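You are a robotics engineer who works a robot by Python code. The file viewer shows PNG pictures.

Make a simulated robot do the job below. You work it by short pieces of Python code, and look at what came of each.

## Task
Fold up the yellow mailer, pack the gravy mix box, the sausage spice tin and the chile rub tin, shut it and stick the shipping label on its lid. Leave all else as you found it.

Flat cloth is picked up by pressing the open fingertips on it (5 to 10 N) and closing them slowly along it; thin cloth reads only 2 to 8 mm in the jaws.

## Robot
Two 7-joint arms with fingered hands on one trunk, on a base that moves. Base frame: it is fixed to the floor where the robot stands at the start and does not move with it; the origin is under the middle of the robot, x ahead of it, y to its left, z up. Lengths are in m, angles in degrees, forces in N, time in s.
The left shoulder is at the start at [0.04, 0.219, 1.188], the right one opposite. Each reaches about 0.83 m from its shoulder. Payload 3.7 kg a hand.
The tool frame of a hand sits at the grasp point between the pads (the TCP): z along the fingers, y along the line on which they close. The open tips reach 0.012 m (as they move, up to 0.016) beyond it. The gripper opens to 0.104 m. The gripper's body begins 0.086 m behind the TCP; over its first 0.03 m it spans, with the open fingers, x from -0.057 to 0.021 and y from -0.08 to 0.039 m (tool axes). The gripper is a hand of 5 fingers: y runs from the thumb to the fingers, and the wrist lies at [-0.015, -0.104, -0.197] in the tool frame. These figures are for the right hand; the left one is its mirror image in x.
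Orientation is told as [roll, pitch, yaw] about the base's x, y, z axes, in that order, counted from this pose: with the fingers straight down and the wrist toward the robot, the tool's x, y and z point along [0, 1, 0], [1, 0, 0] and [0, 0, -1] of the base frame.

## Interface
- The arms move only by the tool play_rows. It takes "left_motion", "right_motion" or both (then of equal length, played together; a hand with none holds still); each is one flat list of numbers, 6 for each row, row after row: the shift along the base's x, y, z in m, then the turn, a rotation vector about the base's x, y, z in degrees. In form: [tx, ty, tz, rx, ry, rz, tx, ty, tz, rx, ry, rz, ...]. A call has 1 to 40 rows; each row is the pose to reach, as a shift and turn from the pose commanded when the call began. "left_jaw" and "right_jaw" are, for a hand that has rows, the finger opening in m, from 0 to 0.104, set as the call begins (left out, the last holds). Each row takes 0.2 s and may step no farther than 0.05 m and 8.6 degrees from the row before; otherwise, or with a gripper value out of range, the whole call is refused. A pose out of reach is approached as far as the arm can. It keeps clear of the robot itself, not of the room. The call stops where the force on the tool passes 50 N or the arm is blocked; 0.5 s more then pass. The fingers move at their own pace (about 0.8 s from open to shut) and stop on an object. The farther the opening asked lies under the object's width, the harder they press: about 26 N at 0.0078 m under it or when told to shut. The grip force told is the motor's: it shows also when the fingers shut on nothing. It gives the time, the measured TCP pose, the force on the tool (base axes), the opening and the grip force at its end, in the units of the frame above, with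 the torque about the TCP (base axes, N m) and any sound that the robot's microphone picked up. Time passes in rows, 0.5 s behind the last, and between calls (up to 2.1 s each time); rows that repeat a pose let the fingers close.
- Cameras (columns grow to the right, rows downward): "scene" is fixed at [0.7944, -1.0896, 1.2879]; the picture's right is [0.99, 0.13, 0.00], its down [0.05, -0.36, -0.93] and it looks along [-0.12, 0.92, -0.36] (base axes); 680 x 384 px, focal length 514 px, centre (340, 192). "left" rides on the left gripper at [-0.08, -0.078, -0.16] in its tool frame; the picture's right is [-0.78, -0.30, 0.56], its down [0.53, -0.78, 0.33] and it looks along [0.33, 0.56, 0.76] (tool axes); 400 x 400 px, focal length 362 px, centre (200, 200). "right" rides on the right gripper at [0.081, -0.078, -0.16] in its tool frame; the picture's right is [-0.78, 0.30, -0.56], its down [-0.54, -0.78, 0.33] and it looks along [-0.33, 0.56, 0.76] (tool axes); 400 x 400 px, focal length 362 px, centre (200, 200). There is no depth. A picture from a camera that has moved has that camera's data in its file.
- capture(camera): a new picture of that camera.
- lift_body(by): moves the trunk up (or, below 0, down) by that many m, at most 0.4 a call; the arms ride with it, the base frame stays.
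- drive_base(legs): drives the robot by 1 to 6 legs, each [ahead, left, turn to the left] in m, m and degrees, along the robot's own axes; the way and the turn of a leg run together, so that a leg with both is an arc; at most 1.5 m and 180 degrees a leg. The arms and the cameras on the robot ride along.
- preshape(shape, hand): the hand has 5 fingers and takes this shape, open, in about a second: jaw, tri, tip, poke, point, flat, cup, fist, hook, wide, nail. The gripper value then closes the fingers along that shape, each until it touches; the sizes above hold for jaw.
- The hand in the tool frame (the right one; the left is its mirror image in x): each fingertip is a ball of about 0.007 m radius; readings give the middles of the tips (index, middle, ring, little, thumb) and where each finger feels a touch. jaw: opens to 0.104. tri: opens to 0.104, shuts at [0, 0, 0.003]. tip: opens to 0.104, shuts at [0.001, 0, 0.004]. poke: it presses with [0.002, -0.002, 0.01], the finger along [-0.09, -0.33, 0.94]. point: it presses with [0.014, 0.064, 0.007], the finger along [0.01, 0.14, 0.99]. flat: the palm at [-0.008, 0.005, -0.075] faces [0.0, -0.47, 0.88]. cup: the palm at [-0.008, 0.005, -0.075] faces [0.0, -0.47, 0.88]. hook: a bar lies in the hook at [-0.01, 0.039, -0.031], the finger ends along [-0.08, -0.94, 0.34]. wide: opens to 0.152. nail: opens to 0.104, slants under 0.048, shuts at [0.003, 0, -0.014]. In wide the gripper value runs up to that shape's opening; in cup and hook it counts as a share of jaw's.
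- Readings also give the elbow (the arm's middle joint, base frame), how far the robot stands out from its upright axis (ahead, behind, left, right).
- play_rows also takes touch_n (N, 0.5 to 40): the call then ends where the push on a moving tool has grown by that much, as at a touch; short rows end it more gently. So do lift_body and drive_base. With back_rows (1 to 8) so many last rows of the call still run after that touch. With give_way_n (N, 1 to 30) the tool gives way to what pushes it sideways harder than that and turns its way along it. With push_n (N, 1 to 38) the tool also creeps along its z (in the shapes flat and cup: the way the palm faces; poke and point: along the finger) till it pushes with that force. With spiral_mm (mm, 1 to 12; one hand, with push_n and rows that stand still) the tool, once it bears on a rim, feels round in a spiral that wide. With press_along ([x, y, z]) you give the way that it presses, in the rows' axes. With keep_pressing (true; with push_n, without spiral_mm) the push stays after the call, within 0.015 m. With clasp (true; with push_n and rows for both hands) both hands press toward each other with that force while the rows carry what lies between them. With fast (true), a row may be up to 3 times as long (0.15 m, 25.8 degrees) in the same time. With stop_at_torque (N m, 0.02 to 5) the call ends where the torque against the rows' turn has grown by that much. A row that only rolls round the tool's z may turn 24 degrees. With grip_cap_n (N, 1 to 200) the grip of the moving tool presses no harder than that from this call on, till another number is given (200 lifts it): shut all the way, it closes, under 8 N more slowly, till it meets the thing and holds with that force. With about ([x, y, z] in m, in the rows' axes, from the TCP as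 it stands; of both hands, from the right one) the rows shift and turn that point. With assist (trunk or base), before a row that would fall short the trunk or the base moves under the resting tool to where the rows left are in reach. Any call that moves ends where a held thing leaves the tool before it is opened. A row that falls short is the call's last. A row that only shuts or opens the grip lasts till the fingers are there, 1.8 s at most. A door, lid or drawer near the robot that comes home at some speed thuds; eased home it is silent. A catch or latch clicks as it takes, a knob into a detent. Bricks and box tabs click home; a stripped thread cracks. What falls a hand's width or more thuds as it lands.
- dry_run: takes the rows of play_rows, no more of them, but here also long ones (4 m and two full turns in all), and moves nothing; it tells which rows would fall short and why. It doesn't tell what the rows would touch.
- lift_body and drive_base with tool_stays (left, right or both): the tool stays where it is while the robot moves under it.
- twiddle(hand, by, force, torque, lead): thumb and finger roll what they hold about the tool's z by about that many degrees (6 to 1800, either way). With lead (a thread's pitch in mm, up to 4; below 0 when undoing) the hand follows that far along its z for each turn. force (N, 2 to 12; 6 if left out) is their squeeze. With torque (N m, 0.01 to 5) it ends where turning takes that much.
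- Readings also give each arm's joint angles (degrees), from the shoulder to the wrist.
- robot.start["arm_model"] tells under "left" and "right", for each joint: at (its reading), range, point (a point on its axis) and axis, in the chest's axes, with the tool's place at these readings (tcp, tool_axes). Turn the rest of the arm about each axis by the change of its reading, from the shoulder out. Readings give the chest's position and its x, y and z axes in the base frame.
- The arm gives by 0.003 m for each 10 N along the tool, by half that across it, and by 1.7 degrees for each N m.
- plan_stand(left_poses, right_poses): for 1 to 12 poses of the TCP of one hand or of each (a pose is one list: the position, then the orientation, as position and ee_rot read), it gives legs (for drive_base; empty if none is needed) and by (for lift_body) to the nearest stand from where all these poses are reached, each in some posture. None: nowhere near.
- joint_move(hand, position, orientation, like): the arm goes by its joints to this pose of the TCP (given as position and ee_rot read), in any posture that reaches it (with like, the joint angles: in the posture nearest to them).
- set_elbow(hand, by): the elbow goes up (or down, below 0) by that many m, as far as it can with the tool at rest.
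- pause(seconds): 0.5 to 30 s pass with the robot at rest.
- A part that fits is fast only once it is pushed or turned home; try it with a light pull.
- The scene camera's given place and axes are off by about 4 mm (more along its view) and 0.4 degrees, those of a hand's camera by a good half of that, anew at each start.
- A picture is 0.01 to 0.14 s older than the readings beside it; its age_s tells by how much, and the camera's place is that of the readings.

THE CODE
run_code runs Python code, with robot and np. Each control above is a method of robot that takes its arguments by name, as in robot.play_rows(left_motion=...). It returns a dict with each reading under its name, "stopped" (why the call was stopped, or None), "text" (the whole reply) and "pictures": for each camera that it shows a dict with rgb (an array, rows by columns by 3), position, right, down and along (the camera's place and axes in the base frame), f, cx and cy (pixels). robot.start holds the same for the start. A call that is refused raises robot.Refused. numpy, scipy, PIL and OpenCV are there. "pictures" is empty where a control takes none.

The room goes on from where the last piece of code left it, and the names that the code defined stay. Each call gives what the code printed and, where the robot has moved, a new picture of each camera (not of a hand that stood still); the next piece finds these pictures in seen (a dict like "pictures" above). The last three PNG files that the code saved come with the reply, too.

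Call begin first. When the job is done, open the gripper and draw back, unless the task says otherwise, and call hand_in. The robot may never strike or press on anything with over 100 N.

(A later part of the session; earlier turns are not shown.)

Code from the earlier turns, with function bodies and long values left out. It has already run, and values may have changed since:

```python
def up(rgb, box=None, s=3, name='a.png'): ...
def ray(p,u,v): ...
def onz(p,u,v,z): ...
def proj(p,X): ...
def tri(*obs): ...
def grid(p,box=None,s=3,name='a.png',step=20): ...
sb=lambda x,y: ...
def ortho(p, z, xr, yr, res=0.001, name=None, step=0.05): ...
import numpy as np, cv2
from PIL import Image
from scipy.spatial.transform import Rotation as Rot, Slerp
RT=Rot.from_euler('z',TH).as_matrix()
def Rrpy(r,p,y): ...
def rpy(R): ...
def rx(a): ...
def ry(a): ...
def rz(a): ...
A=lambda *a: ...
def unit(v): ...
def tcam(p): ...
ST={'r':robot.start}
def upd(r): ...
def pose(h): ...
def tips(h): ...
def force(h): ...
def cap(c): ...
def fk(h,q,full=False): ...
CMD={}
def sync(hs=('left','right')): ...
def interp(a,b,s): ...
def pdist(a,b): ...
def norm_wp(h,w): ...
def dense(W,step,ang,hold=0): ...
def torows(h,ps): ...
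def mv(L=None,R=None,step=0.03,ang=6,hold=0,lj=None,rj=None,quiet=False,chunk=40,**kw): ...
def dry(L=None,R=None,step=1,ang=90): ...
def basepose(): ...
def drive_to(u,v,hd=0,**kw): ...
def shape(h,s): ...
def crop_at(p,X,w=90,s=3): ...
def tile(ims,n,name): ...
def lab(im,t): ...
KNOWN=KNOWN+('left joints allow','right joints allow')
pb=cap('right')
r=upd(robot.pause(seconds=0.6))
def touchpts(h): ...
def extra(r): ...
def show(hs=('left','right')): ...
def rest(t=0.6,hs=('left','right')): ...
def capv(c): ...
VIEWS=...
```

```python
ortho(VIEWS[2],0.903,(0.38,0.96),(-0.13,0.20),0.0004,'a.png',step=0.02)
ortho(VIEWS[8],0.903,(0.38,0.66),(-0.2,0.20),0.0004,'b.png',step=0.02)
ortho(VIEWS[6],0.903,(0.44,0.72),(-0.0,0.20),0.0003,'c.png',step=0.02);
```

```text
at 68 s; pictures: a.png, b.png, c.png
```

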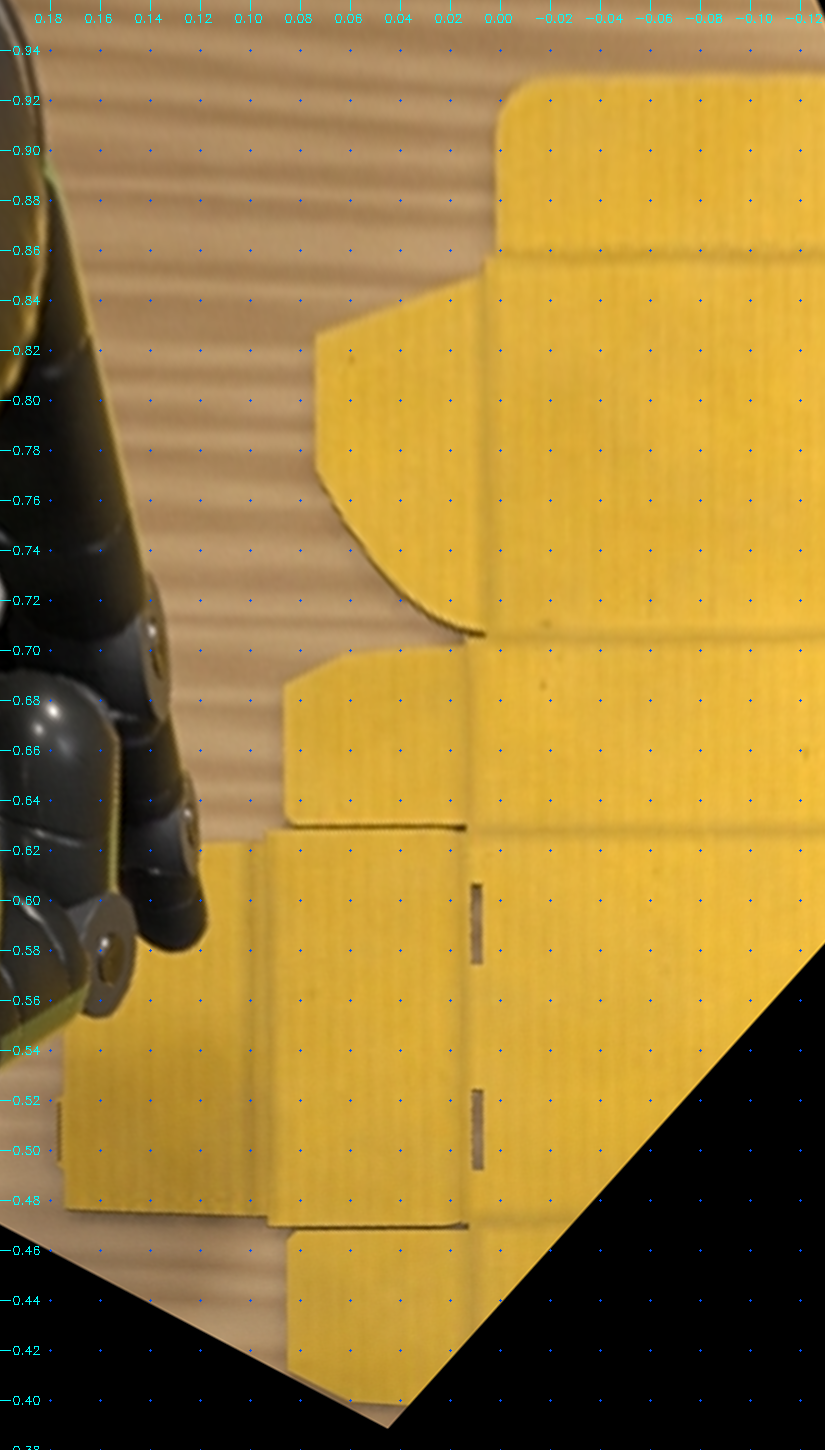

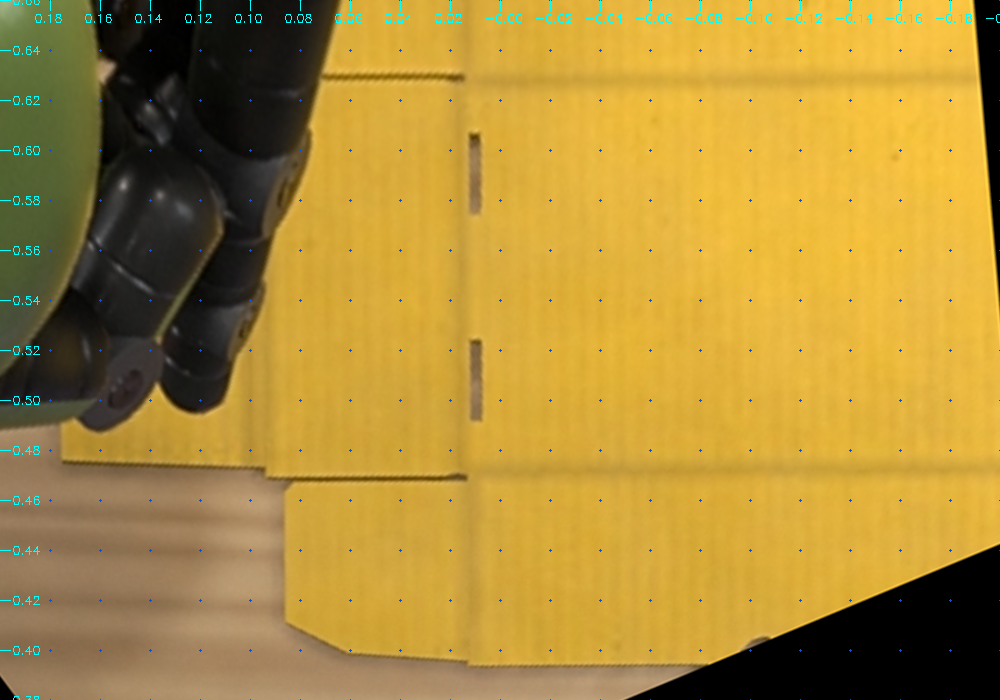

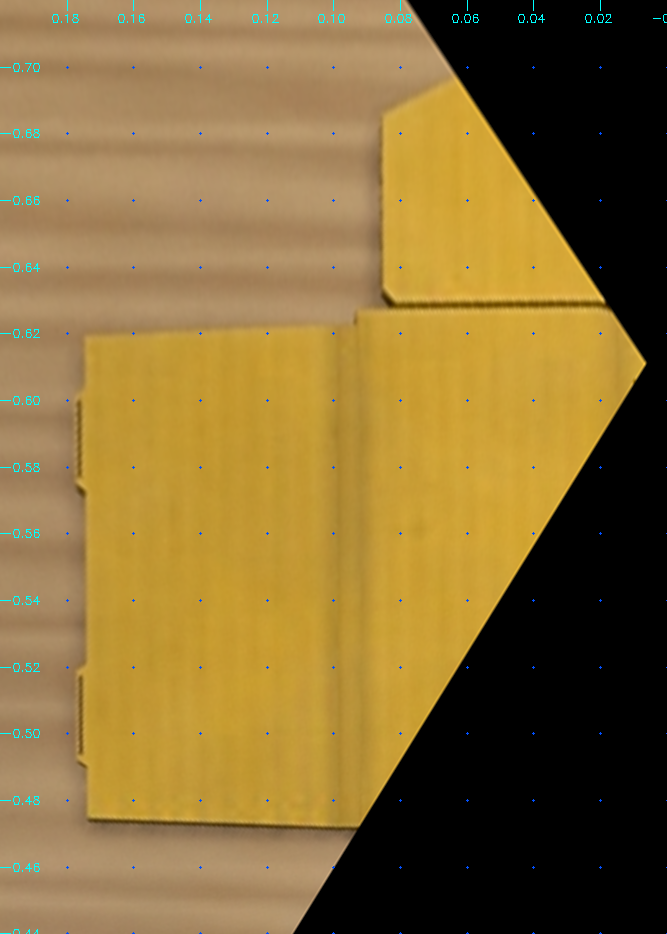

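```python
from scipy.optimize import least_squares
from scipy.ndimage import map_coordinates, gaussian_filter
half=np.array([(-0.156,0.012),(-0.156,0.115),(-0.1515,0.166),(-0.138,0.1905),(-0.085,0.1905),
 (-0.076,0.21),(-0.073,0.279),(-0.022,0.279),(0.022,0.279),(0.072,0.279),(0.074,0.205),
 (0.085,0.1905),(0.137,0.1905),(0.149,0.166),(0.151,0.135),
 (0.175,0.151),(0.222,0.1785),(0.276,0.1785),(0.299,0.113),
 (0.312,0.1065),(0.362,0.1065),(0.380,0.088),(0.380,0.0)])
segs=[(0,1),(1,2),(2,3),(3,4),(5,6),(7,8),(9,10),(11,12),(12,13),(13,14),(16,17),(17,18),(19,20),(21,22)]
def yel(rgb):
    f=np.asarray(rgb).astype(float); 
    return gaussian_filter((f[...,0]-f[...,2])/(f[...,0]+f[...,2]+20),0.5)
def corr(p,c):
    M=np.stack([p['right'],p['down'],p['along']],1)
    M2=M@Rot.from_rotvec(c[3:6]).as_matrix()
    q=dict(p); q['position']=p['position']+M@c[:3]; q['right'],q['down'],q['along']=M2.T
    return q
cams=['left','right','scene']
def world(xy,pz):
    P3=np.c_[xy,np.zeros(len(xy))]@rz(pz[2]).T+A(pz[0],pz[1],0.9025); return P3
samples=[(i,j,t,s) for i,j in segs for t in np.linspace(0.15,0.85,max(2,int(np.linalg.norm(half[i]-half[j])/0.008))) for s in(1,-1)]
SI=np.array([s[0] for s in samples]);SJ=np.array([s[1] for s in samples]);STT=np.array([s[2] for s in samples]);SS=np.array([s[3] for s in samples])
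def unpack(x): return {c:x[6*k:6*k+6] for k,c in enumerate(cams)},x[18:21],half+x[21:].reshape(-1,2)
def spts(x):
    C,pz,H=unpack(x); m=np.c_[np.ones(len(SS)),SS]
    a=H[SI]*m;b=H[SJ]*m; pt=a+(b-a)*STT[:,None]; d=(b-a); n=np.c_[-d[:,1],d[:,0]]*SS[:,None]; n/=np.linalg.norm(n,axis=1)[:,None]
    return world(pt,pz),world(pt+n*0.002,pz),world(pt+d*0.01,pz)
x=np.zeros(21+half.size); x[18:21]=(0.55,-0.1045,0); x[15]=-0.009
Y=[yel(p['rgb']) for p in VIEWS]
for it,rng in enumerate((7,5,3,2.5)):
    C,pz,H=unpack(x); obs=[]; W0,W1,W2=spts(x)
    for vi,p in enumerate(VIEWS):
        q=corr(p,C[p['cam']]); a=proj(q,W0); t=proj(q,W2)-a; n=np.c_[-t[:,1],t[:,0]]; n/=np.linalg.norm(n,axis=1)[:,None]
        n*=np.sign(((proj(q,W1)-a)*n).sum(1))[:,None]
        ss=np.arange(-rng-1,rng+1.01,0.25); h,w=Y[vi].shape; idx=[];pts=[]
        g=np.asarray(p['rgb'])[...,0].astype(float)
        for k in range(len(a)):
            if not(8<a[k,0]<w-8 and 8<a[k,1]<h-8) or (W0[k]-q['position'])@q['along']<0.05: continue
            c=a[k]+ss[:,None]*n[k]-0.5; pr=map_coordinates(Y[vi],[c[:,1],c[:,0]],order=1); br=map_coordinates(g,[c[:,1],c[:,0]],order=1)
            if pr[0]<0.42 or not(0.1<pr[-1]<0.36) or br[-1]<90 or br[0]<110: continue
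            m=(pr[0]+pr[-1])/2; j=np.argmax(pr<m); s0=ss[j-1]+0.25*(pr[j-1]-m)/(pr[j-1]-pr[j])
            idx.append(k);pts.append(a[k]+s0*n[k])
        obs.append((np.array(idx,int),np.array(pts).reshape(-1,2),n[idx]))
    def res(x):
        C,pz,H=unpack(x);W0,_,_=spts(x);out=[]
        for p,(idx,pts,n) in zip(VIEWS,obs):
            if len(idx): out.append(((proj(corr(p,C[p['cam']]),W0[idx])-pts)*n).sum(1))
        sig=np.r_[[0.0025]*3,[0.0045]*3,[0.0025]*3,[0.0045]*3,[0.004,0.004,0.008],[0.007]*3]
        out.append(x[:18]/sig*1.0); out.append(x[21:]/0.0012)
        return np.concatenate(out)
    s=least_squares(res,x,loss='soft_l1',f_scale=0.7,x_scale=0.003); x=s.x
    print(it,[len(o[0]) for o in obs],np.sqrt(np.mean(s.fun**2)))
CAL,pz0,H=unpack(x); print(CAL,pz0); print(H)
```

```text
0 [46, 53, 64, 62, 68, 68, 30, 36, 64, 59, 59] 0.5736475381229394
1 [48, 53, 63, 64, 69, 69, 30, 35, 63, 60, 163] 0.6731068662525729
2 [50, 53, 63, 67, 69, 69, 30, 35, 63, 60, 169] 0.46270997700369954
3 [50, 54, 63, 66, 69, 69, 30, 35, 63, 60, 168] 0.443052271762602
{'left': array([-0.0002, -0.0014,  0.0005, -0.0076,  0.0005, -0.0005]), 'right': array([-0.0008,  0.0013, -0.0002,  0.0028, -0.0027, -0.0038]), 'scene': array([ 0.0005, -0.0133,  0.0137, -0.0004, -0.0053,  0.0027])} [ 0.5489 -0.104   0.3951]
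[[-0.1555  0.012 ]
 [-0.1543  0.1146]
 [-0.1494  0.1664]
 [-0.1377  0.1908]
 [-0.085   0.1908]
 [-0.0757  0.21  ]
 [-0.0733  0.279 ]
 [-0.022   0.2791]
 [ 0.022   0.2789]
 [ 0.0717  0.279 ]
 [ 0.0743  0.205 ]
 [ 0.085   0.1908]
 [ 0.1367  0.1906]
 [ 0.1488  0.1659]
 [ 0.1511  0.135 ]
 [ 0.175   0.151 ]
 [ 0.222   0.1776]
 [ 0.2757  0.1768]
 [ 0.2991  0.113 ]
 [ 0.312   0.1057]
 [ 0.362   0.1051]
 [ 0.3771  0.088 ]
 [ 0.3776 -0.    ]]
at 68 s; pictures: none, as the robot has not moved
```

```python
def cap(c):
    p=corr(tcam(robot.capture(camera=c)['pictures'][c]),CAL[c]); p['cam']=c; return p
# mailer model: local x = depth (front negative), y = left, z up; origin base centre, mid thickness
XB=0.0775; HW=0.0775
def mirror(P,s): return [(x,y*s) for x,y in P]
PAN={}
PAN['base']=(None,None,None,[(-XB,-.1195),(-XB,.1195),(XB,.1195),(XB,-.1195)])
PAN['F']=('base',(-XB,0),(0,1),[(-XB,-.117),(-XB,.117),(-.155,.117),(-.155,.011),(-.144,0),(-.155,-.011),(-.155,-.117)])
PAN['B']=('base',(XB,0),(0,-1),[(XB,-.117),(XB,.117),(.155,.117),(.155,-.117)])
PAN['lid']=('B',(.155,0),(0,-1),[(.155,-.11),(.155,.11),(.3065,.11),(.3065,-.11)])
PAN['tuck']=('lid',(.3065,0),(0,-1),[(.3065,-.1055),(.3065,.1055),(.362,.1055),(.373,.1),(.3775,.088),(.3775,-.088),(.373,-.1),(.362,-.1055)])
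for s,n in((1,'L'),(-1,'R')):
    PAN['eF'+n]=('F',(0,.115*s),(s,0),mirror([(-.081,.115),(-.081,.187),(-.085,.1908),(-.138,.1908),(-.1495,.166),(-.153,.115)],s))
    PAN['eB'+n]=('B',(0,.115*s),(s,0),mirror([(.081,.115),(.081,.187),(.085,.1908),(.137,.1908),(.149,.166),(.152,.115)],s))
    PAN['S'+n]=('base',(0,.1195*s),(s,0),mirror([(-.079,.1195),(-.079,.197),(.079,.197),(.079,.1195)],s))
    PAN['T'+n]=('S'+n,(0,.197*s),(s,0),mirror([(-.075,.197),(-.075,.2035),(.075,.2035),(.075,.197)],s))
    PAN['I'+n]=('T'+n,(0,.2035*s),(s,0),mirror([(-.075,.2035),(-.0725,.279),(.0725,.279),(.075,.2035)],s))
    PAN['d'+n]=('lid',(0,.11*s),(s,0),mirror([(.157,.11),(.163,.132),(.176,.151),(.222,.1775),(.276,.1775),(.3,.11)],s))
MS={'u':0.5489,'v':-0.104,'yaw':0.4,'z':0.9015,'roll':0.,'pitch':0.}
for k in PAN:
    if k!='base': MS[k]=0.
def panelT(k,ms):
    if k=='base': return rz(ms['yaw'])@ry(ms['pitch'])@rx(ms['roll']),A(ms['u'],ms['v'],ms['z'])
    par,c,ax,_=PAN[k]; Rp,tp=panelT(par,ms); c=A(*c,0)
    Rk=Rot.from_rotvec(A(*ax,0)*np.radians(ms[k])).as_matrix()
    return Rp@Rk, Rp@(c-Rk@c)+tp
def mp(k,x,y,z=0,ms=None,**ov):
    ms=dict(MS if ms is None else ms); ms.update(ov); Rk,t=panelT(k,ms); return Rk@A(x,y,z)+t
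def poly(k,ms):
    Rk,t=panelT(k,ms); P=A(PAN[k][3]); return np.c_[P,np.zeros(len(P))]@Rk.T+t
def overlay(p,ms=None,box=None,s=2.5,name=None,pts=None,keys=None,col=(255,0,60)):
    ms=MS if ms is None else ms
    rgb=np.asarray(p['rgb']).astype(np.uint8)
    if box is None: box=(0,0,rgb.shape[1],rgb.shape[0])
    im=np.array(Image.fromarray(rgb).crop(box).resize((int((box[2]-box[0])*s),int((box[3]-box[1])*s)),Image.LANCZOS))
    for k in (PAN if keys is None else keys):
        P3=poly(k,ms)
        for a,b in zip(P3,np.roll(P3,-1,0)):
            da,db=(a-p['position'])@p['along'],(b-p['position'])@p['along']
            if max(da,db)<0.03: continue
            if da<0.03: a=a+(b-a)*(0.03-da)/(db-da)
            if db<0.03: b=b+(a-b)*(0.03-db)/(da-db)
            ua,ub=[((proj(p,X)-box[:2])*s*16).astype(int) for X in(a,b)]
            cv2.line(im,tuple(map(int,ua)),tuple(map(int,ub)),col,1,cv2.LINE_AA,4)
    if pts is not None:
        for X in pts:
            u=((proj(p,X)-box[:2])*s).astype(int); cv2.circle(im,(int(u[0]),int(u[1])),3,(0,255,255),-1)
    if name: Image.fromarray(im).save(name)
    return im
SB=(200,40,500,250)
shape('right','nail'); sync()
mv(R=[(A(0.44,-0.42,1.0),Rrpy(0,0,80)),(A(0.43,-0.42,0.915),Rrpy(0,0,80))],rj=0.045)
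for tilt in (0,-6,6):
    Rm=Rrpy(0,tilt,80)
    mv(R=(A(0.43,-0.42,0.905),Rm),quiet=True)
    mv(R=A(0.43,-0.42,0.885),step=0.001,touch_n=2,quiet=True); rest(hs='right')
    print(tilt,ST['last'].get('right_touch'),ST['r']['right_fingertips'][0],ST['r']['right_fingertips'][4])
    if tilt==0: overlay(cap('scene'),box=SB,s=4,name='a.png',pts=list(tips('right'))+list(tips('left'))); up(cap('right')['rgb'],(100,150,350,400),4,'b.png')
    mv(R=A(0.43,-0.42,0.905),quiet=True)
```

```text
right nail []
R p [ 0.4324 -0.4206  0.9135] rpy [ 0.1 -0.3 79.7] F [ 0.1  0.3 -0.3] w 0.045 gf 0.1 nail q [29, 71, -31, 104, 105, -73, -60] touch None
  NOTE ["stopped in row 13 (right hand): the force on the tool changed by as much as was asked; the commanded pose now lies on the row's line, as far along as the tool got"]
R p [ 0.4291 -0.4191  0.8935] rpy [ 0.1 -0.3 79.7] F [-0.2  0.2  0.6] w 0.045 gf 0.1 nail q [26, 70, -32, 104, 104, -71, -62] touch [[0.4291, -0.3925, 0.8996], None, None, None, None]
0 [[0.0048, 0.0262, -0.006], None, None, None, None] [0.0017, 0.0303, -0.0139] [0.0009, -0.0302, -0.0156]
  NOTE ["stopped in row 11 (right hand): the force on the tool changed by as much as was asked; the commanded pose now lies on the row's line, as far along as the tool got"]
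R p [ 0.4302 -0.4197  0.8966] rpy [-0.3 -6.  80.3] F [0.1 0.1 0.5] w 0.0451 gf 0.1 nail q [23, 71, -29, 101, 111, -69, -69] touch [None, None, None, None, [0.4276, -0.4546, 0.9002]]
-6 [None, None, None, None, [-0.0033, -0.0343, -0.0072]] [0.0017, 0.0303, -0.0139] [0.0009, -0.0302, -0.0156]
  NOTE ["stopped in row 11 (right hand): the force on the tool changed by as much as was asked; the commanded pose now lies on the row's line, as far along as the tool got"]
R p [ 0.4311 -0.42    0.8958] rpy [ 0.   5.8 79.9] F [0.3 0.4 1.8] w 0.0447 gf 0.0 nail q [31, 68, -34, 106, 97, -75, -56] touch [[0.4313, -0.3927, 0.8994], None, None, None, None]
6 [[0.0046, 0.0264, -0.0063], None, None, None, None] [0.0004, 0.03, -0.014] [0.0009, -0.0302, -0.0156]
at 86 s; pictures: scene, right, a.png, b.png
```

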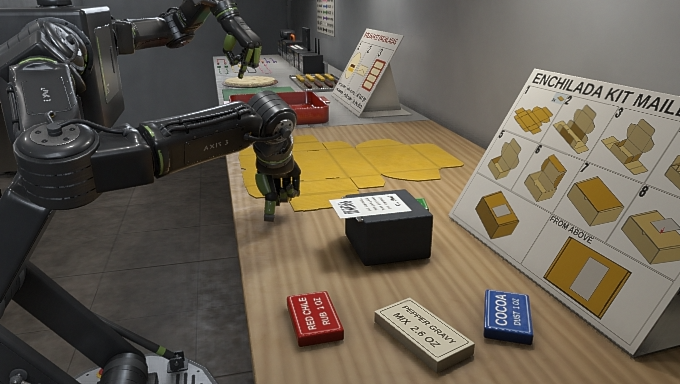

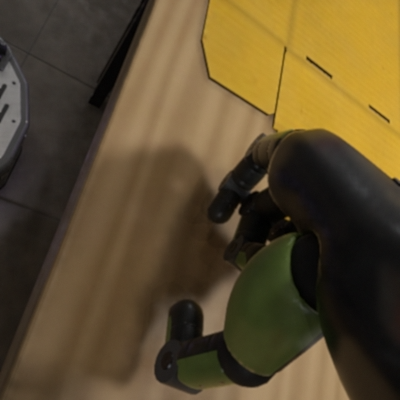

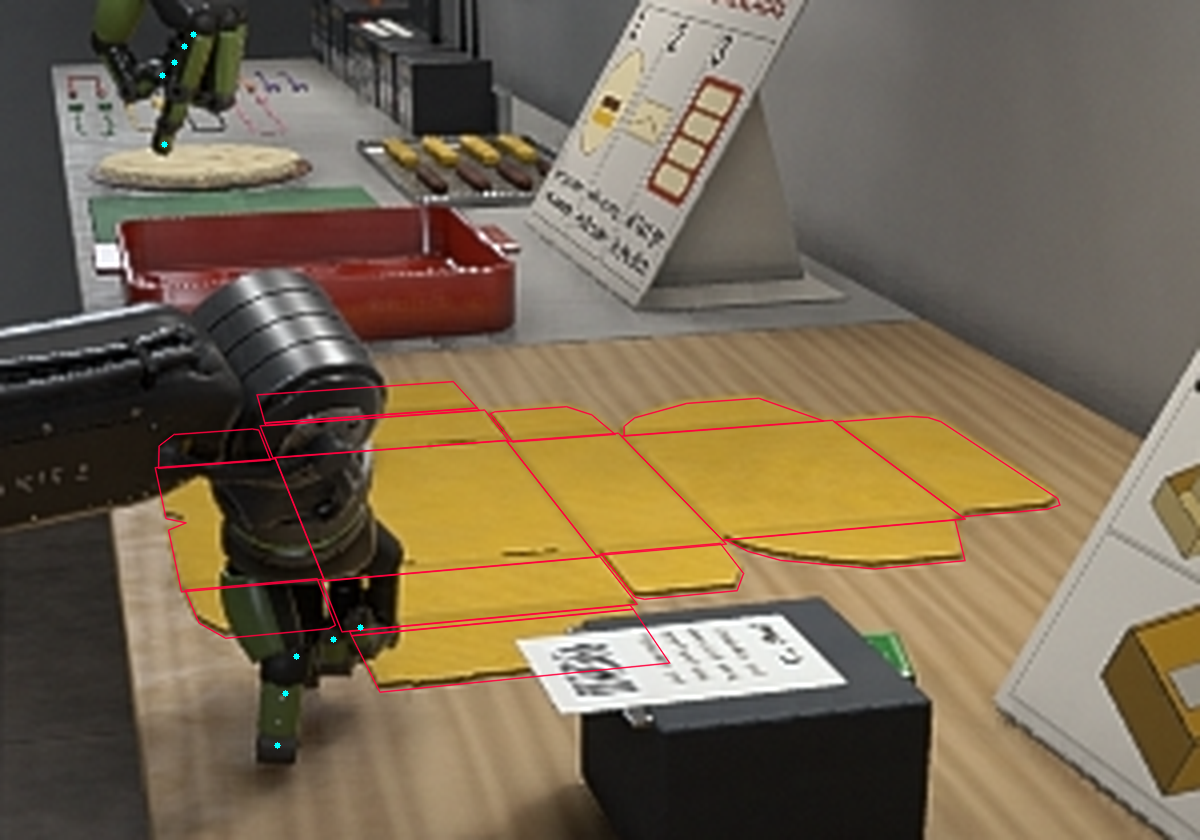

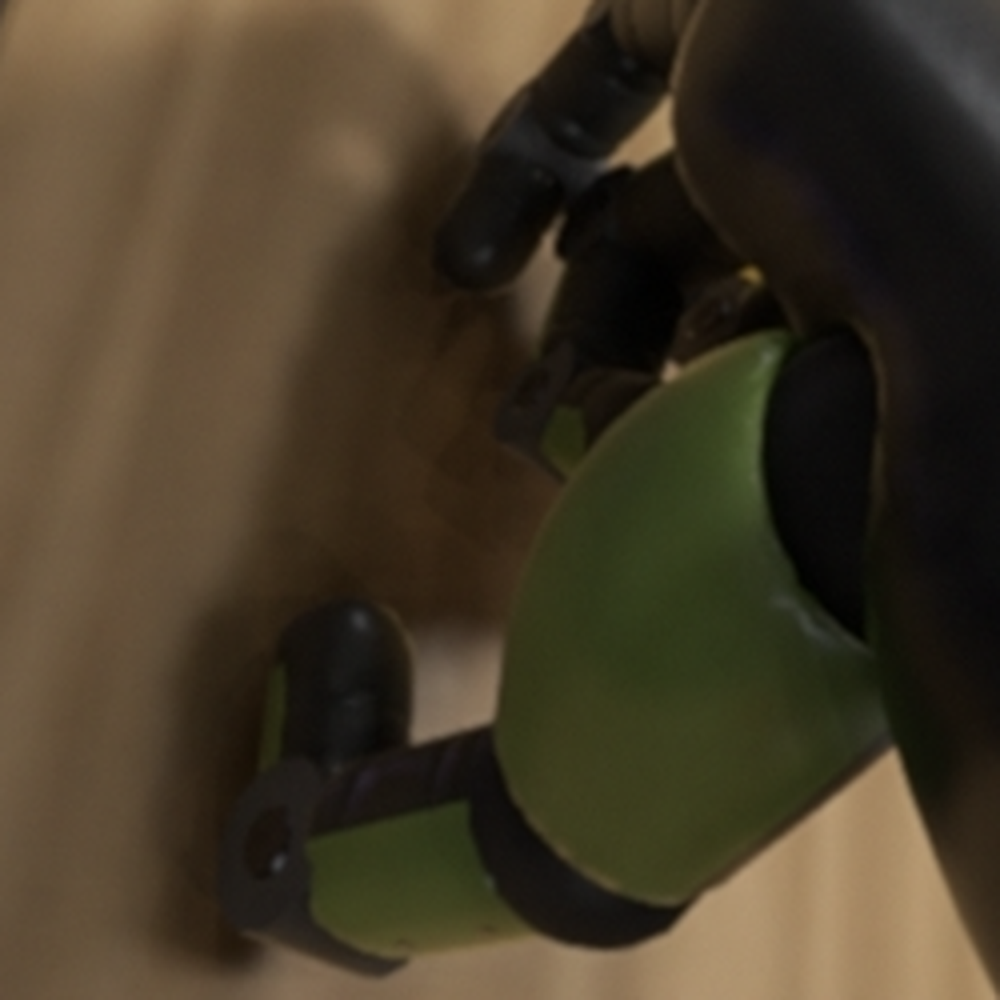

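```python
mv(R=A(0.43,-0.42,0.96),quiet=True); shape('right','poke'); shape('left','nail'); sync()
mv(R=[(A(0.5,-0.2,0.98),Rrpy(0,0,45)),A(0.55,-0.04,0.95),A(0.55,-0.04,0.92)],L=[(A(0.55,0.16,1.0),Rrpy(0,4,0)),A(0.61,0.155,0.94),A(0.61,0.155,0.91)],lj=0.045)
mv(R=A(0.55,-0.04,0.9),step=0.001,touch_n=5,quiet=True); rest(hs='right')
mv(L=A(0.61,0.155,0.885),step=0.001,touch_n=3,quiet=True); rest(hs='left')
print(tips('left'))
overlay(cap('left'),name='a.png',s=2.5,pts=tips('left'));
```

```text
right poke []
left nail []
L p [0.6084 0.1548 0.9097] rpy [-0.1  4.1  0. ] F [-0.   0.2  0.4] w 0.0439 gf 0.0 nail q [68, 51, -73, 94, 54, -66, 45] touch None
R p [ 0.5527 -0.0411  0.9234] rpy [ 0.1  0.1 45. ] F [-0.4  0.1  0.3] w 0.0 gf 0.1 poke q [57, 10, -58, 90, 43, -75, 18] touch None
  NOTE ["stopped in row 14 (right hand): the force on the tool changed by as much as was asked; the commanded pose now lies on the row's line, as far along as the tool got"]
R p [ 0.5536 -0.0394  0.9131] rpy [ 0.1  0.1 45. ] F [-0.4  0.3  2.1] w 0.0 gf 0.1 poke q [56, 10, -59, 89, 42, -74, 18] touch [[0.5524, -0.0329, 0.902], None, None, None, None]
  NOTE ["stopped in row 18 (left hand): the force on the tool changed by as much as was asked; the commanded pose now lies on the row's line, as far along as the tool got"]
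L p [0.6078 0.1564 0.8953] rpy [-0.2  4.   0. ] F [ 0.3 -0.6  1.9] w 0.0442 gf 0.0 nail q [66, 51, -73, 93, 52, -64, 45] touch [[0.6341, 0.1509, 0.8995], None, None, None, None]
[[0.6378 0.1556 0.9072]
 [0.607  0.1652 0.9424]
 [0.6044 0.1817 0.9507]
 [0.6041 0.1939 0.9579]
 [0.5784 0.1558 0.9125]]
at 103 s; pictures: scene, right, left, a.png
```

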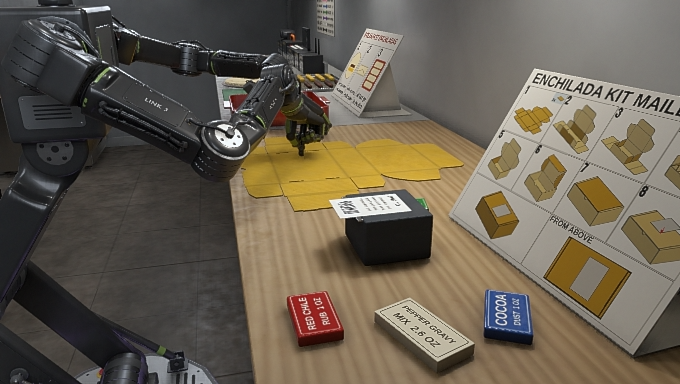

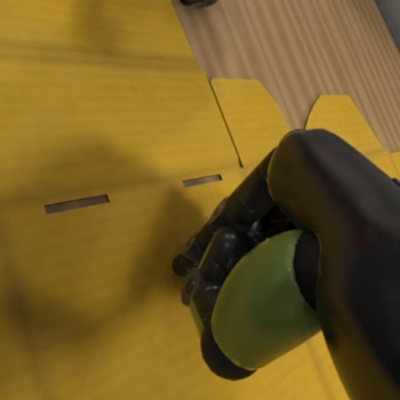

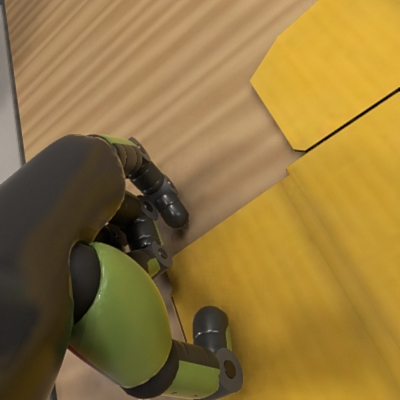

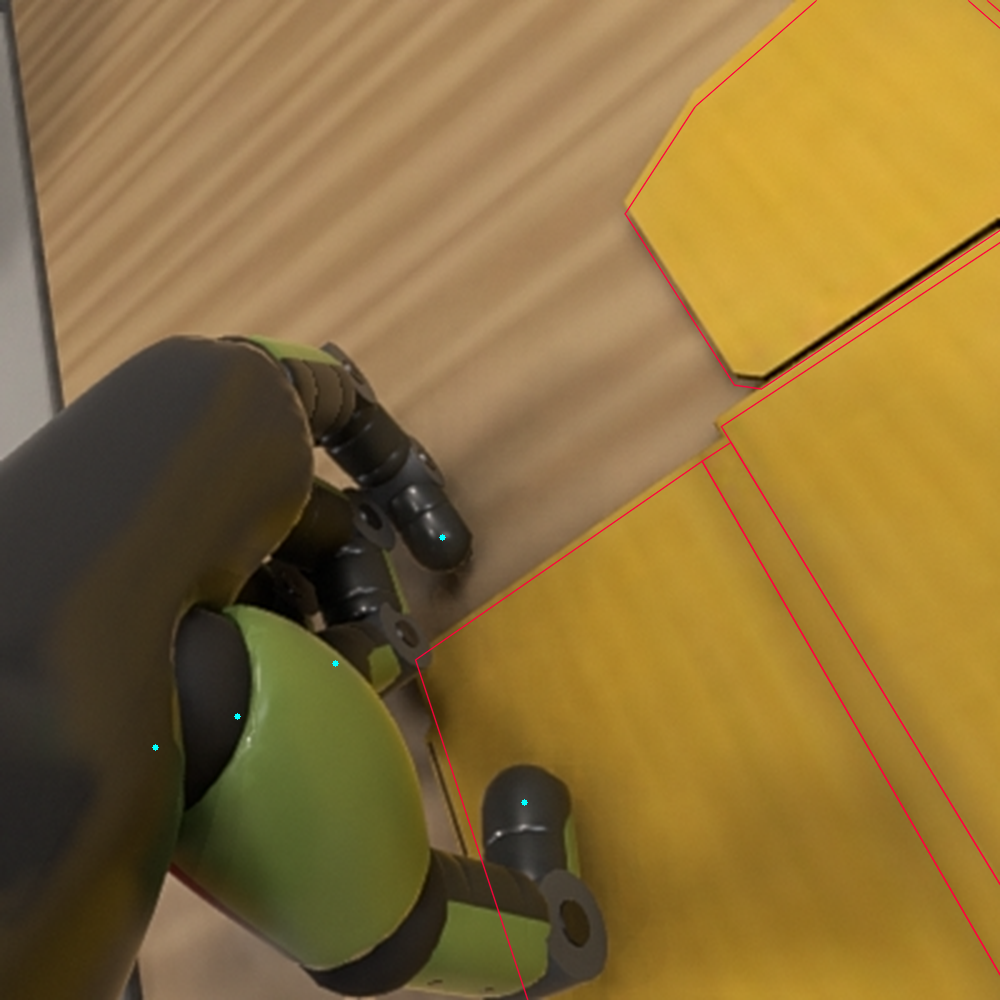

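```python
def rel(h,d): return CMD[h][0]+A(d)
mv(R=rel('right',(0,0,-0.002)),hold=2)
ims=[]
for d in (0.007,0.002,0.002,0.002,0.002,0.002):
    mv(L=rel('left',(-d,0,0)),step=0.002,hold=2); print('   tip',tips('left')[0])
    ims.append(overlay(cap('left'),box=(120,170,260,310),s=3.5))
tile(ims,3,'a.png')
```

```text
R p [ 0.5535 -0.0389  0.9141] rpy [ 0.1  0.  45.1] F [-0.4  0.3  3.8] w 0.0 gf 0.1 poke q [56, 10, -59, 89, 42, -74, 18] touch [[0.5525, -0.0319, 0.9032], None, None, None, None]
L p [0.601  0.1551 0.8952] rpy [-0.1  4.   0. ] F [0.3 0.5 1.4] w 0.044 gf 0.0 nail q [66, 52, -73, 95, 52, -64, 46] touch [[0.6281, 0.1498, 0.8988], None, None, None, None]
   tip [0.6308 0.1537 0.9067]
L p [0.5993 0.1547 0.8961] rpy [-0.1  4.  -0.1] F [0.6 0.1 1. ] w 0.0438 gf 0.1 nail q [66, 52, -73, 95, 52, -65, 47] touch [[0.6257, 0.1493, 0.9], None, None, None, None]
   tip [0.6291 0.1532 0.9076]
L p [0.5958 0.1552 0.897 ] rpy [-0.1  4.   0. ] F [ 0.2 -0.1  1.2] w 0.0448 gf 0.1 nail q [65, 52, -73, 96, 52, -65, 47] touch [[0.6233, 0.1505, 0.9012], None, None, None, None]
   tip [0.627  0.1535 0.9087]
L p [0.5952 0.1551 0.8961] rpy [-0.1  4.   0. ] F [ 0.4 -0.   0.5] w 0.0439 gf 0.1 nail q [65, 53, -73, 96, 51, -65, 47] touch [[0.6215, 0.1542, 0.9038], None, None, None, None]
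   tip [0.6264 0.1534 0.9078]
L p [0.5926 0.1554 0.8973] rpy [-0.1  4.   0. ] F [1.7 0.9 1.5] w 0.0448 gf 0.1 nail q [65, 53, -73, 97, 51, -65, 48] touch [[0.6187, 0.1554, 0.9037], None, None, None, None]
   tip [0.6238 0.1537 0.909 ]
L p [0.592  0.1553 0.897 ] rpy [-0.1  4.   0. ] F [2.1 1.1 1.4] w 0.0447 gf 0.0 nail q [65, 53, -73, 97, 51, -65, 48] touch [[0.6193, 0.1564, 0.9035], None, None, None, None]
   tip [0.6232 0.1536 0.9087]
at 110 s; pictures: scene, left, a.png
```

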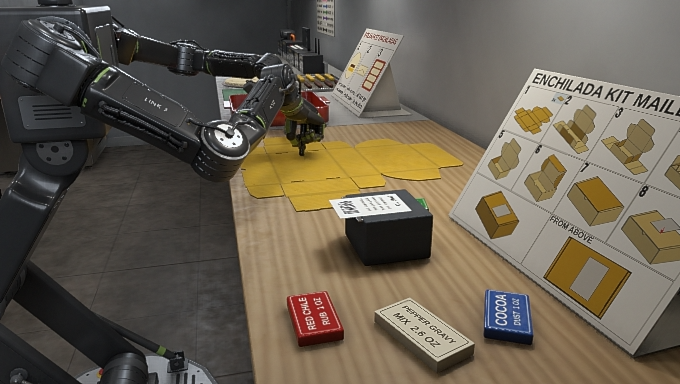

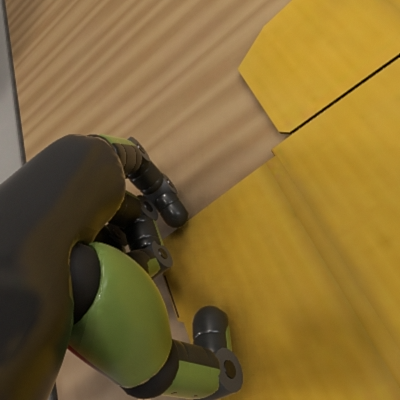

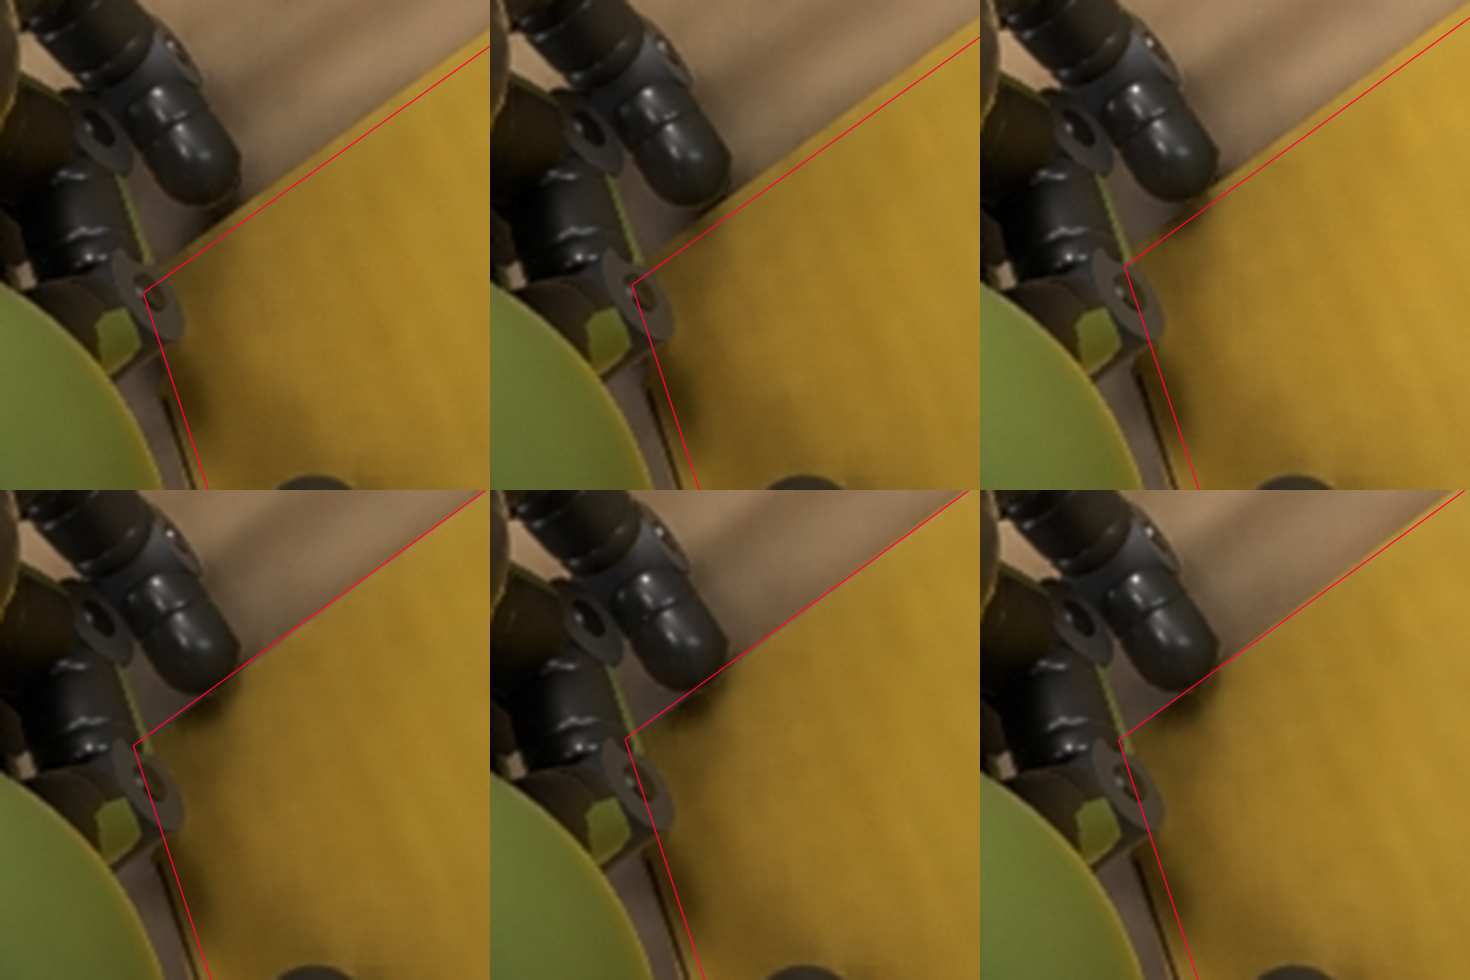

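```python
ims=[]
for d in (0.003,0.003,0.004,0.005):
    mv(L=rel('left',(-0.0003,0,d)),step=0.002,hold=2); print('   tip',tips('left')[0])
    ims.append(overlay(cap('left'),box=(120,120,320,320),s=2.5))
tile(ims,2,'a.png'); show('right')
```

```text
L p [0.5909 0.1545 0.8991] rpy [-0.1  4.1  0. ] F [ 1.3  0.4 -0.3] w 0.0434 gf 0.0 nail q [65, 53, -73, 98, 52, -65, 48] touch [[0.6161, 0.1572, 0.9061], None, None, None, None]
   tip [0.6209 0.1535 0.911 ]
L p [0.5905 0.1556 0.9017] rpy [-0.1  4.1  0. ] F [-0.   0.1  0.3] w 0.044 gf 0.1 nail q [66, 53, -72, 98, 52, -66, 48] touch None
   tip [0.6211 0.1546 0.9136]
L p [0.5905 0.1556 0.9063] rpy [-0.1  4.   0. ] F [-0.1  0.1 -0.1] w 0.044 gf 0.0 nail q [66, 54, -72, 98, 52, -66, 47] touch None
   tip [0.621  0.1546 0.9183]
L p [0.5913 0.1547 0.9121] rpy [-0.1  4.   0. ] F [ 0.4 -0.2  0.1] w 0.044 gf 0.1 nail q [66, 54, -72, 98, 52, -67, 47] touch None
   tip [0.6218 0.1536 0.9241]
R p [ 0.5538 -0.0385  0.9141] rpy [ 0.   0.1 45. ] F [-1.3 -1.   3.8] w 0.0 gf 0.1 poke q [56, 10, -59, 89, 42, -74, 18] touch [[0.553, -0.0323, 0.9032], None, None, None, None]
at 115 s; pictures: scene, left, a.png
```

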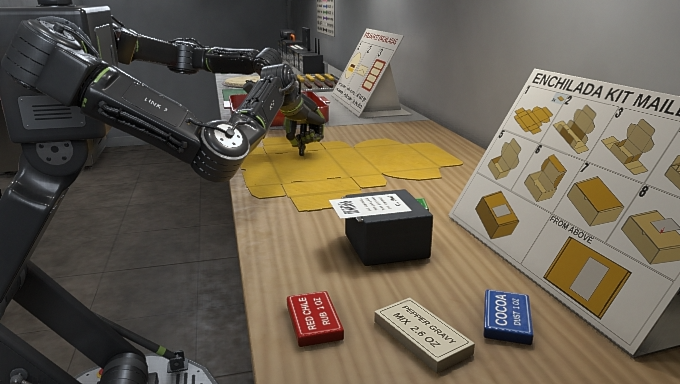

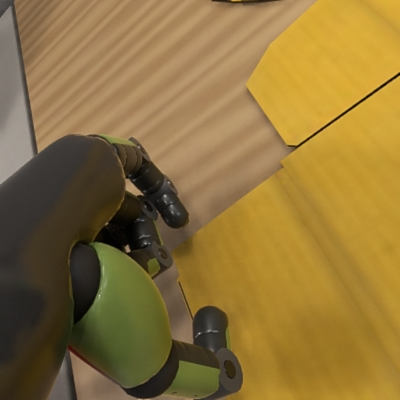

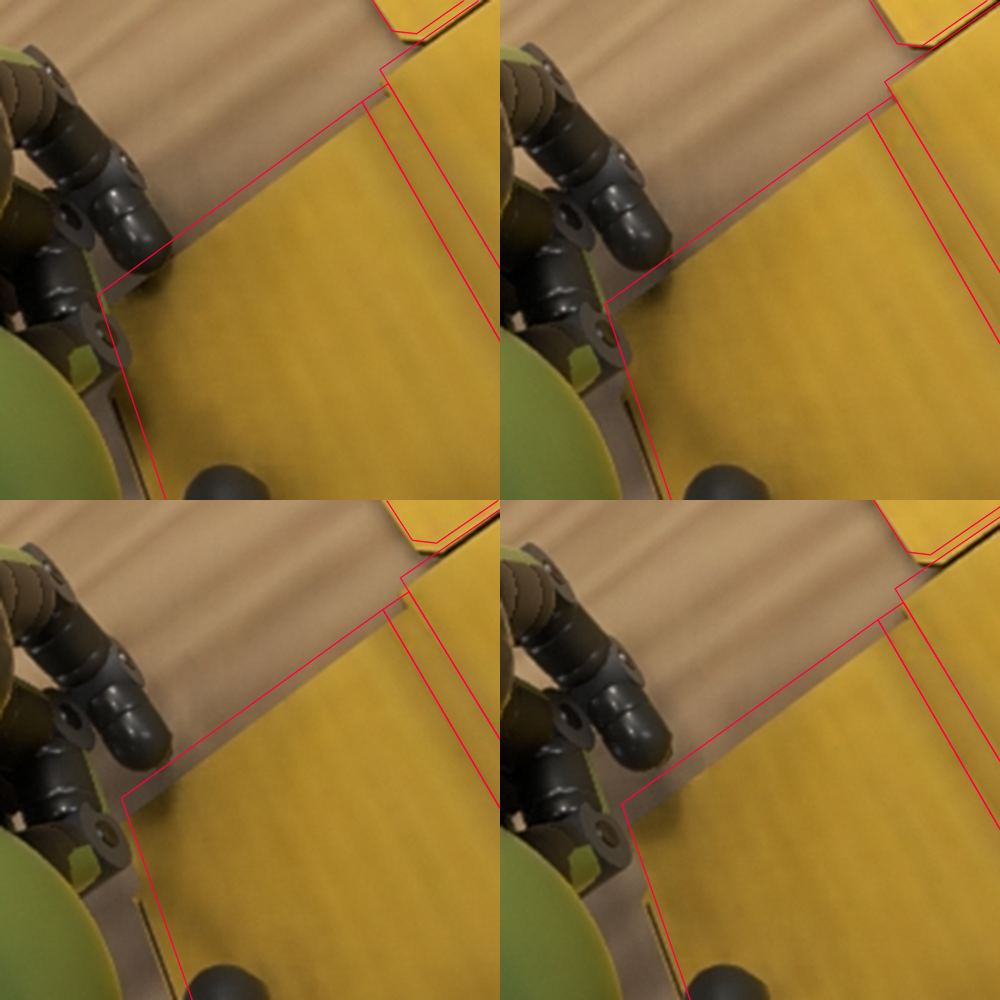

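```python
sync(); mv(L=rel('left',(0,0,0.06)),R=rel('right',(0,0,0.04)),quiet=True)
shape('left','poke'); sync()
mv(R=[(A(0.60,-0.2,0.96),Rrpy(0,0,30)),A(0.60,-0.2,0.922)],L=[(A(0.60,-0.01,0.97),Rrpy(0,0,-30)),A(0.60,-0.01,0.922)])
def press(h,F=4,dz=0.025,d=(0,0,-1)):
    k={'left':'L','right':'R'}[h]
    mv(**{k:CMD[h][0]+A(d)*dz},step=0.0015,touch_n=2.5,quiet=True)
    for i in range(4):
        upd(robot.pause(seconds=0.5)); f=-(RT.T@A(ST['last'][h+'_mean force']))@A(d)
        if f>F-0.8: break
        mv(**{k:CMD[h][0]+A(d)*min(0.004,(F-f)*0.0007)},quiet=True)
    show(h)
press('left',5); press('right',5)
mv(L=rel('left',(-0.03,0,0)),R=rel('right',(-0.03,0,0)),step=0.006,hold=2)
overlay(cap('scene'),box=SB,s=4,name='a.png');
```

```text
left poke []
L p [ 0.6022 -0.0071  0.9217] rpy [  0.    0.1 -30.1] F [ 0.9  0.3 -0.3] w 0.0 gf 0.1 poke q [69, 37, -74, 94, 57, -61, 28] touch None
R p [ 0.6008 -0.2008  0.92  ] rpy [ 0.1 -0.1 30.3] F [ 0.1 -0.3  0.5] w 0.0 gf 0.1 poke q [52, 27, -48, 94, 45, -75, 17] touch None
  NOTE ["stopped in row 8 (left hand): the force on the tool changed by as much as was asked; the commanded pose now lies on the row's line, as far along as the tool got"]
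L p [ 0.6021 -0.0057  0.9133] rpy [  0.1  -0.4 -30. ] F [0.6 0.7 5.5] w 0.0 gf 0.0 poke q [68, 37, -74, 94, 56, -60, 28] touch [[0.6029, -0.0118, 0.9012], None, None, None, None]
  NOTE ["stopped in row 8 (right hand): the force on the tool changed by as much as was asked; the commanded pose now lies on the row's line, as far along as the tool got"]
R p [ 0.6024 -0.2014  0.9139] rpy [ 0.1 -0.2 30.3] F [-0.9 -0.9  4.6] w 0.0 gf 0.1 poke q [52, 27, -49, 93, 45, -74, 17] touch [[0.6038, -0.1951, 0.9031], None, None, None, None]
L p [ 0.5722 -0.0071  0.9137] rpy [  0.   -0.4 -30. ] F [-0.1 -0.1  0.2] w 0.0 gf 0.1 poke q [66, 40, -74, 101, 53, -62, 32] touch None
R p [ 0.5724 -0.199   0.9128] rpy [ 0.1 -0.2 30.3] F [1.2 0.3 2.9] w 0.0 gf 0.0 poke q [49, 30, -49, 101, 44, -76, 21] touch [[0.5691, -0.1943, 0.903], None, None, None, None]
at 130 s; pictures: scene, right, left, a.png
```

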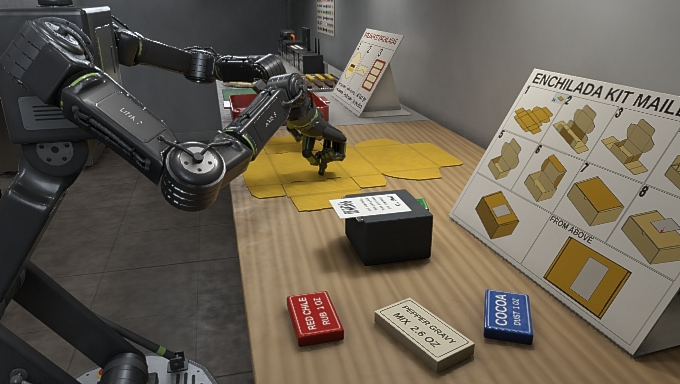

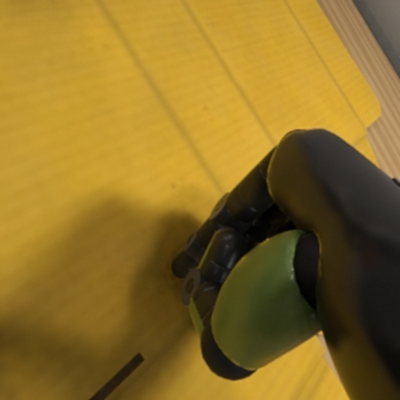

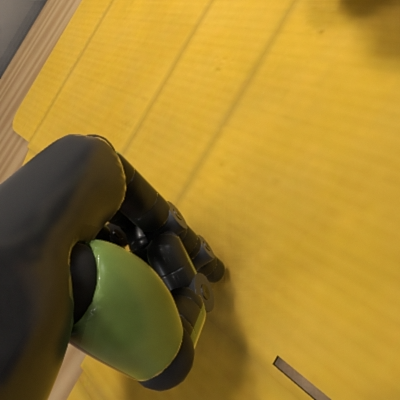

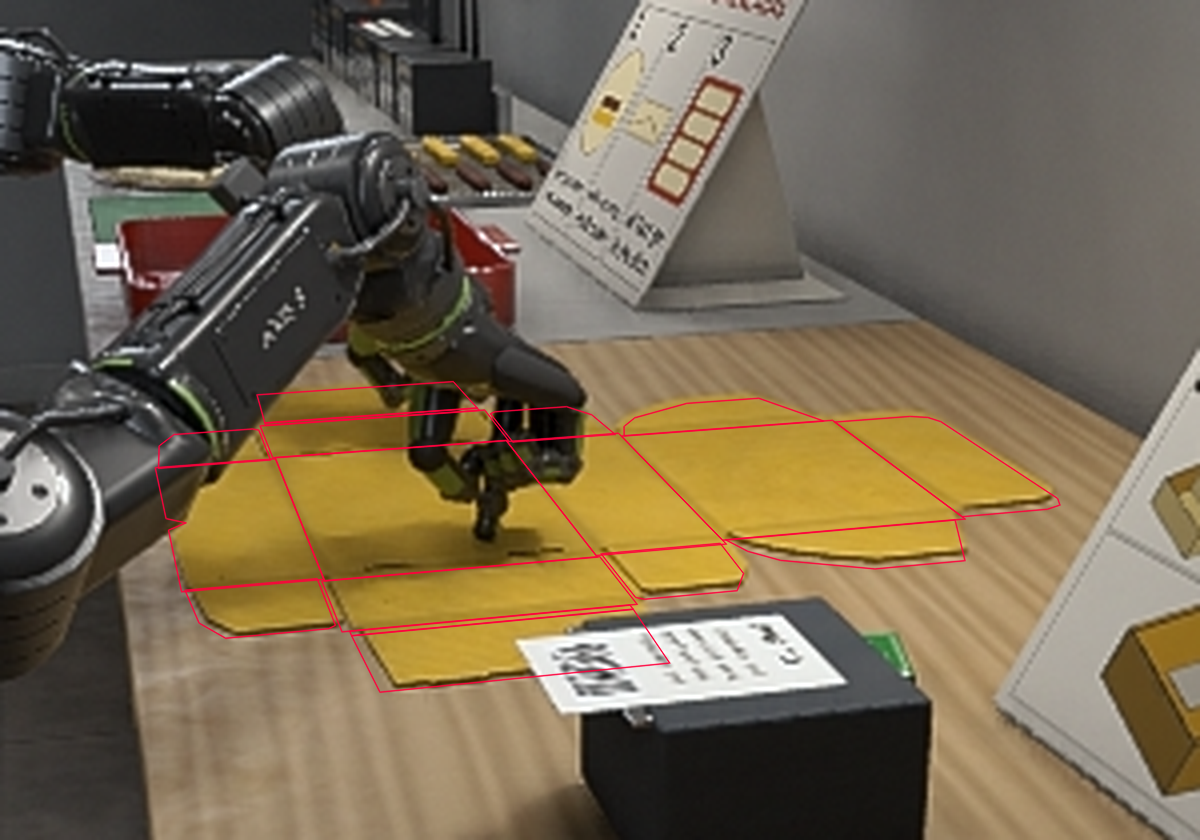

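```python
sync(); mv(L=rel('left',(0,0,0.04)),R=rel('right',(0,0,0.04)),quiet=True)
shape('left','jaw'); shape('right','jaw'); sync()
mv(R=[(A(0.62,-0.2,0.95),Rrpy(0,0,25)),A(0.62,-0.2,0.922)],L=[(A(0.62,-0.01,0.95),Rrpy(0,0,-25)),A(0.62,-0.01,0.922)],lj=0.104,rj=0.104)
press('left',4); press('right',4)
mv(L=rel('left',(-0.03,0,0)),R=rel('right',(-0.03,0,0)),step=0.006,hold=2,push_n=5)
overlay(cap('scene'),box=SB,s=4,name='a.png');
```

```text
left jaw []
right jaw []
L p [ 0.6204 -0.0101  0.9241] rpy [ -0.1  -0.1 -25.2] F [0.  0.1 0.4] w 0.1032 gf 0.0 jaw q [70, 34, -73, 90, 55, -62, 32] touch None
R p [ 0.6207 -0.1983  0.921 ] rpy [-0.1  0.1 24.8] F [ 0.1 -0.8  0.4] w 0.1026 gf 0.1 jaw q [54, 24, -48, 90, 41, -76, 21] touch None
  NOTE ["stopped in row 8 (left hand): the force on the tool changed by as much as was asked; the commanded pose now lies on the row's line, as far along as the tool got"]
L p [ 0.6206 -0.0118  0.9149] rpy [  0.1  -0.8 -25.2] F [-1.6  0.9  4.1] w 0.1027 gf 0.0 jaw q [68, 34, -74, 90, 53, -61, 32] touch [None, [0.6803, -0.0303, 0.9044], None, None, None]
  NOTE ["stopped in row 8 (right hand): the force on the tool changed by as much as was asked; the commanded pose now lies on the row's line, as far along as the tool got"]
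R p [ 0.6215 -0.1987  0.9142] rpy [ 0.  -0.5 24.9] F [-1. -0.  4.] w 0.1031 gf 0.0 jaw q [53, 24, -49, 90, 41, -74, 21] touch [None, [0.6824, -0.1815, 0.9039], None, None, None]
L p [ 0.5901 -0.0124  0.9132] rpy [  0.   -1.4 -25.3] F [ 2.2 -0.2  4.9] w 0.0978 gf 0.1 jaw q [66, 37, -73, 98, 50, -63, 37] touch [None, [0.6507, -0.032, 0.904], None, None, None]
R p [ 0.5928 -0.1991  0.9128] rpy [-0.1 -1.  24.7] F [ 2.4 -0.1  6.1] w 0.1031 gf 0.1 jaw q [50, 27, -48, 98, 39, -76, 25] touch [None, [0.6538, -0.1803, 0.903], None, None, None]
at 145 s; pictures: scene, right, left, a.png
```

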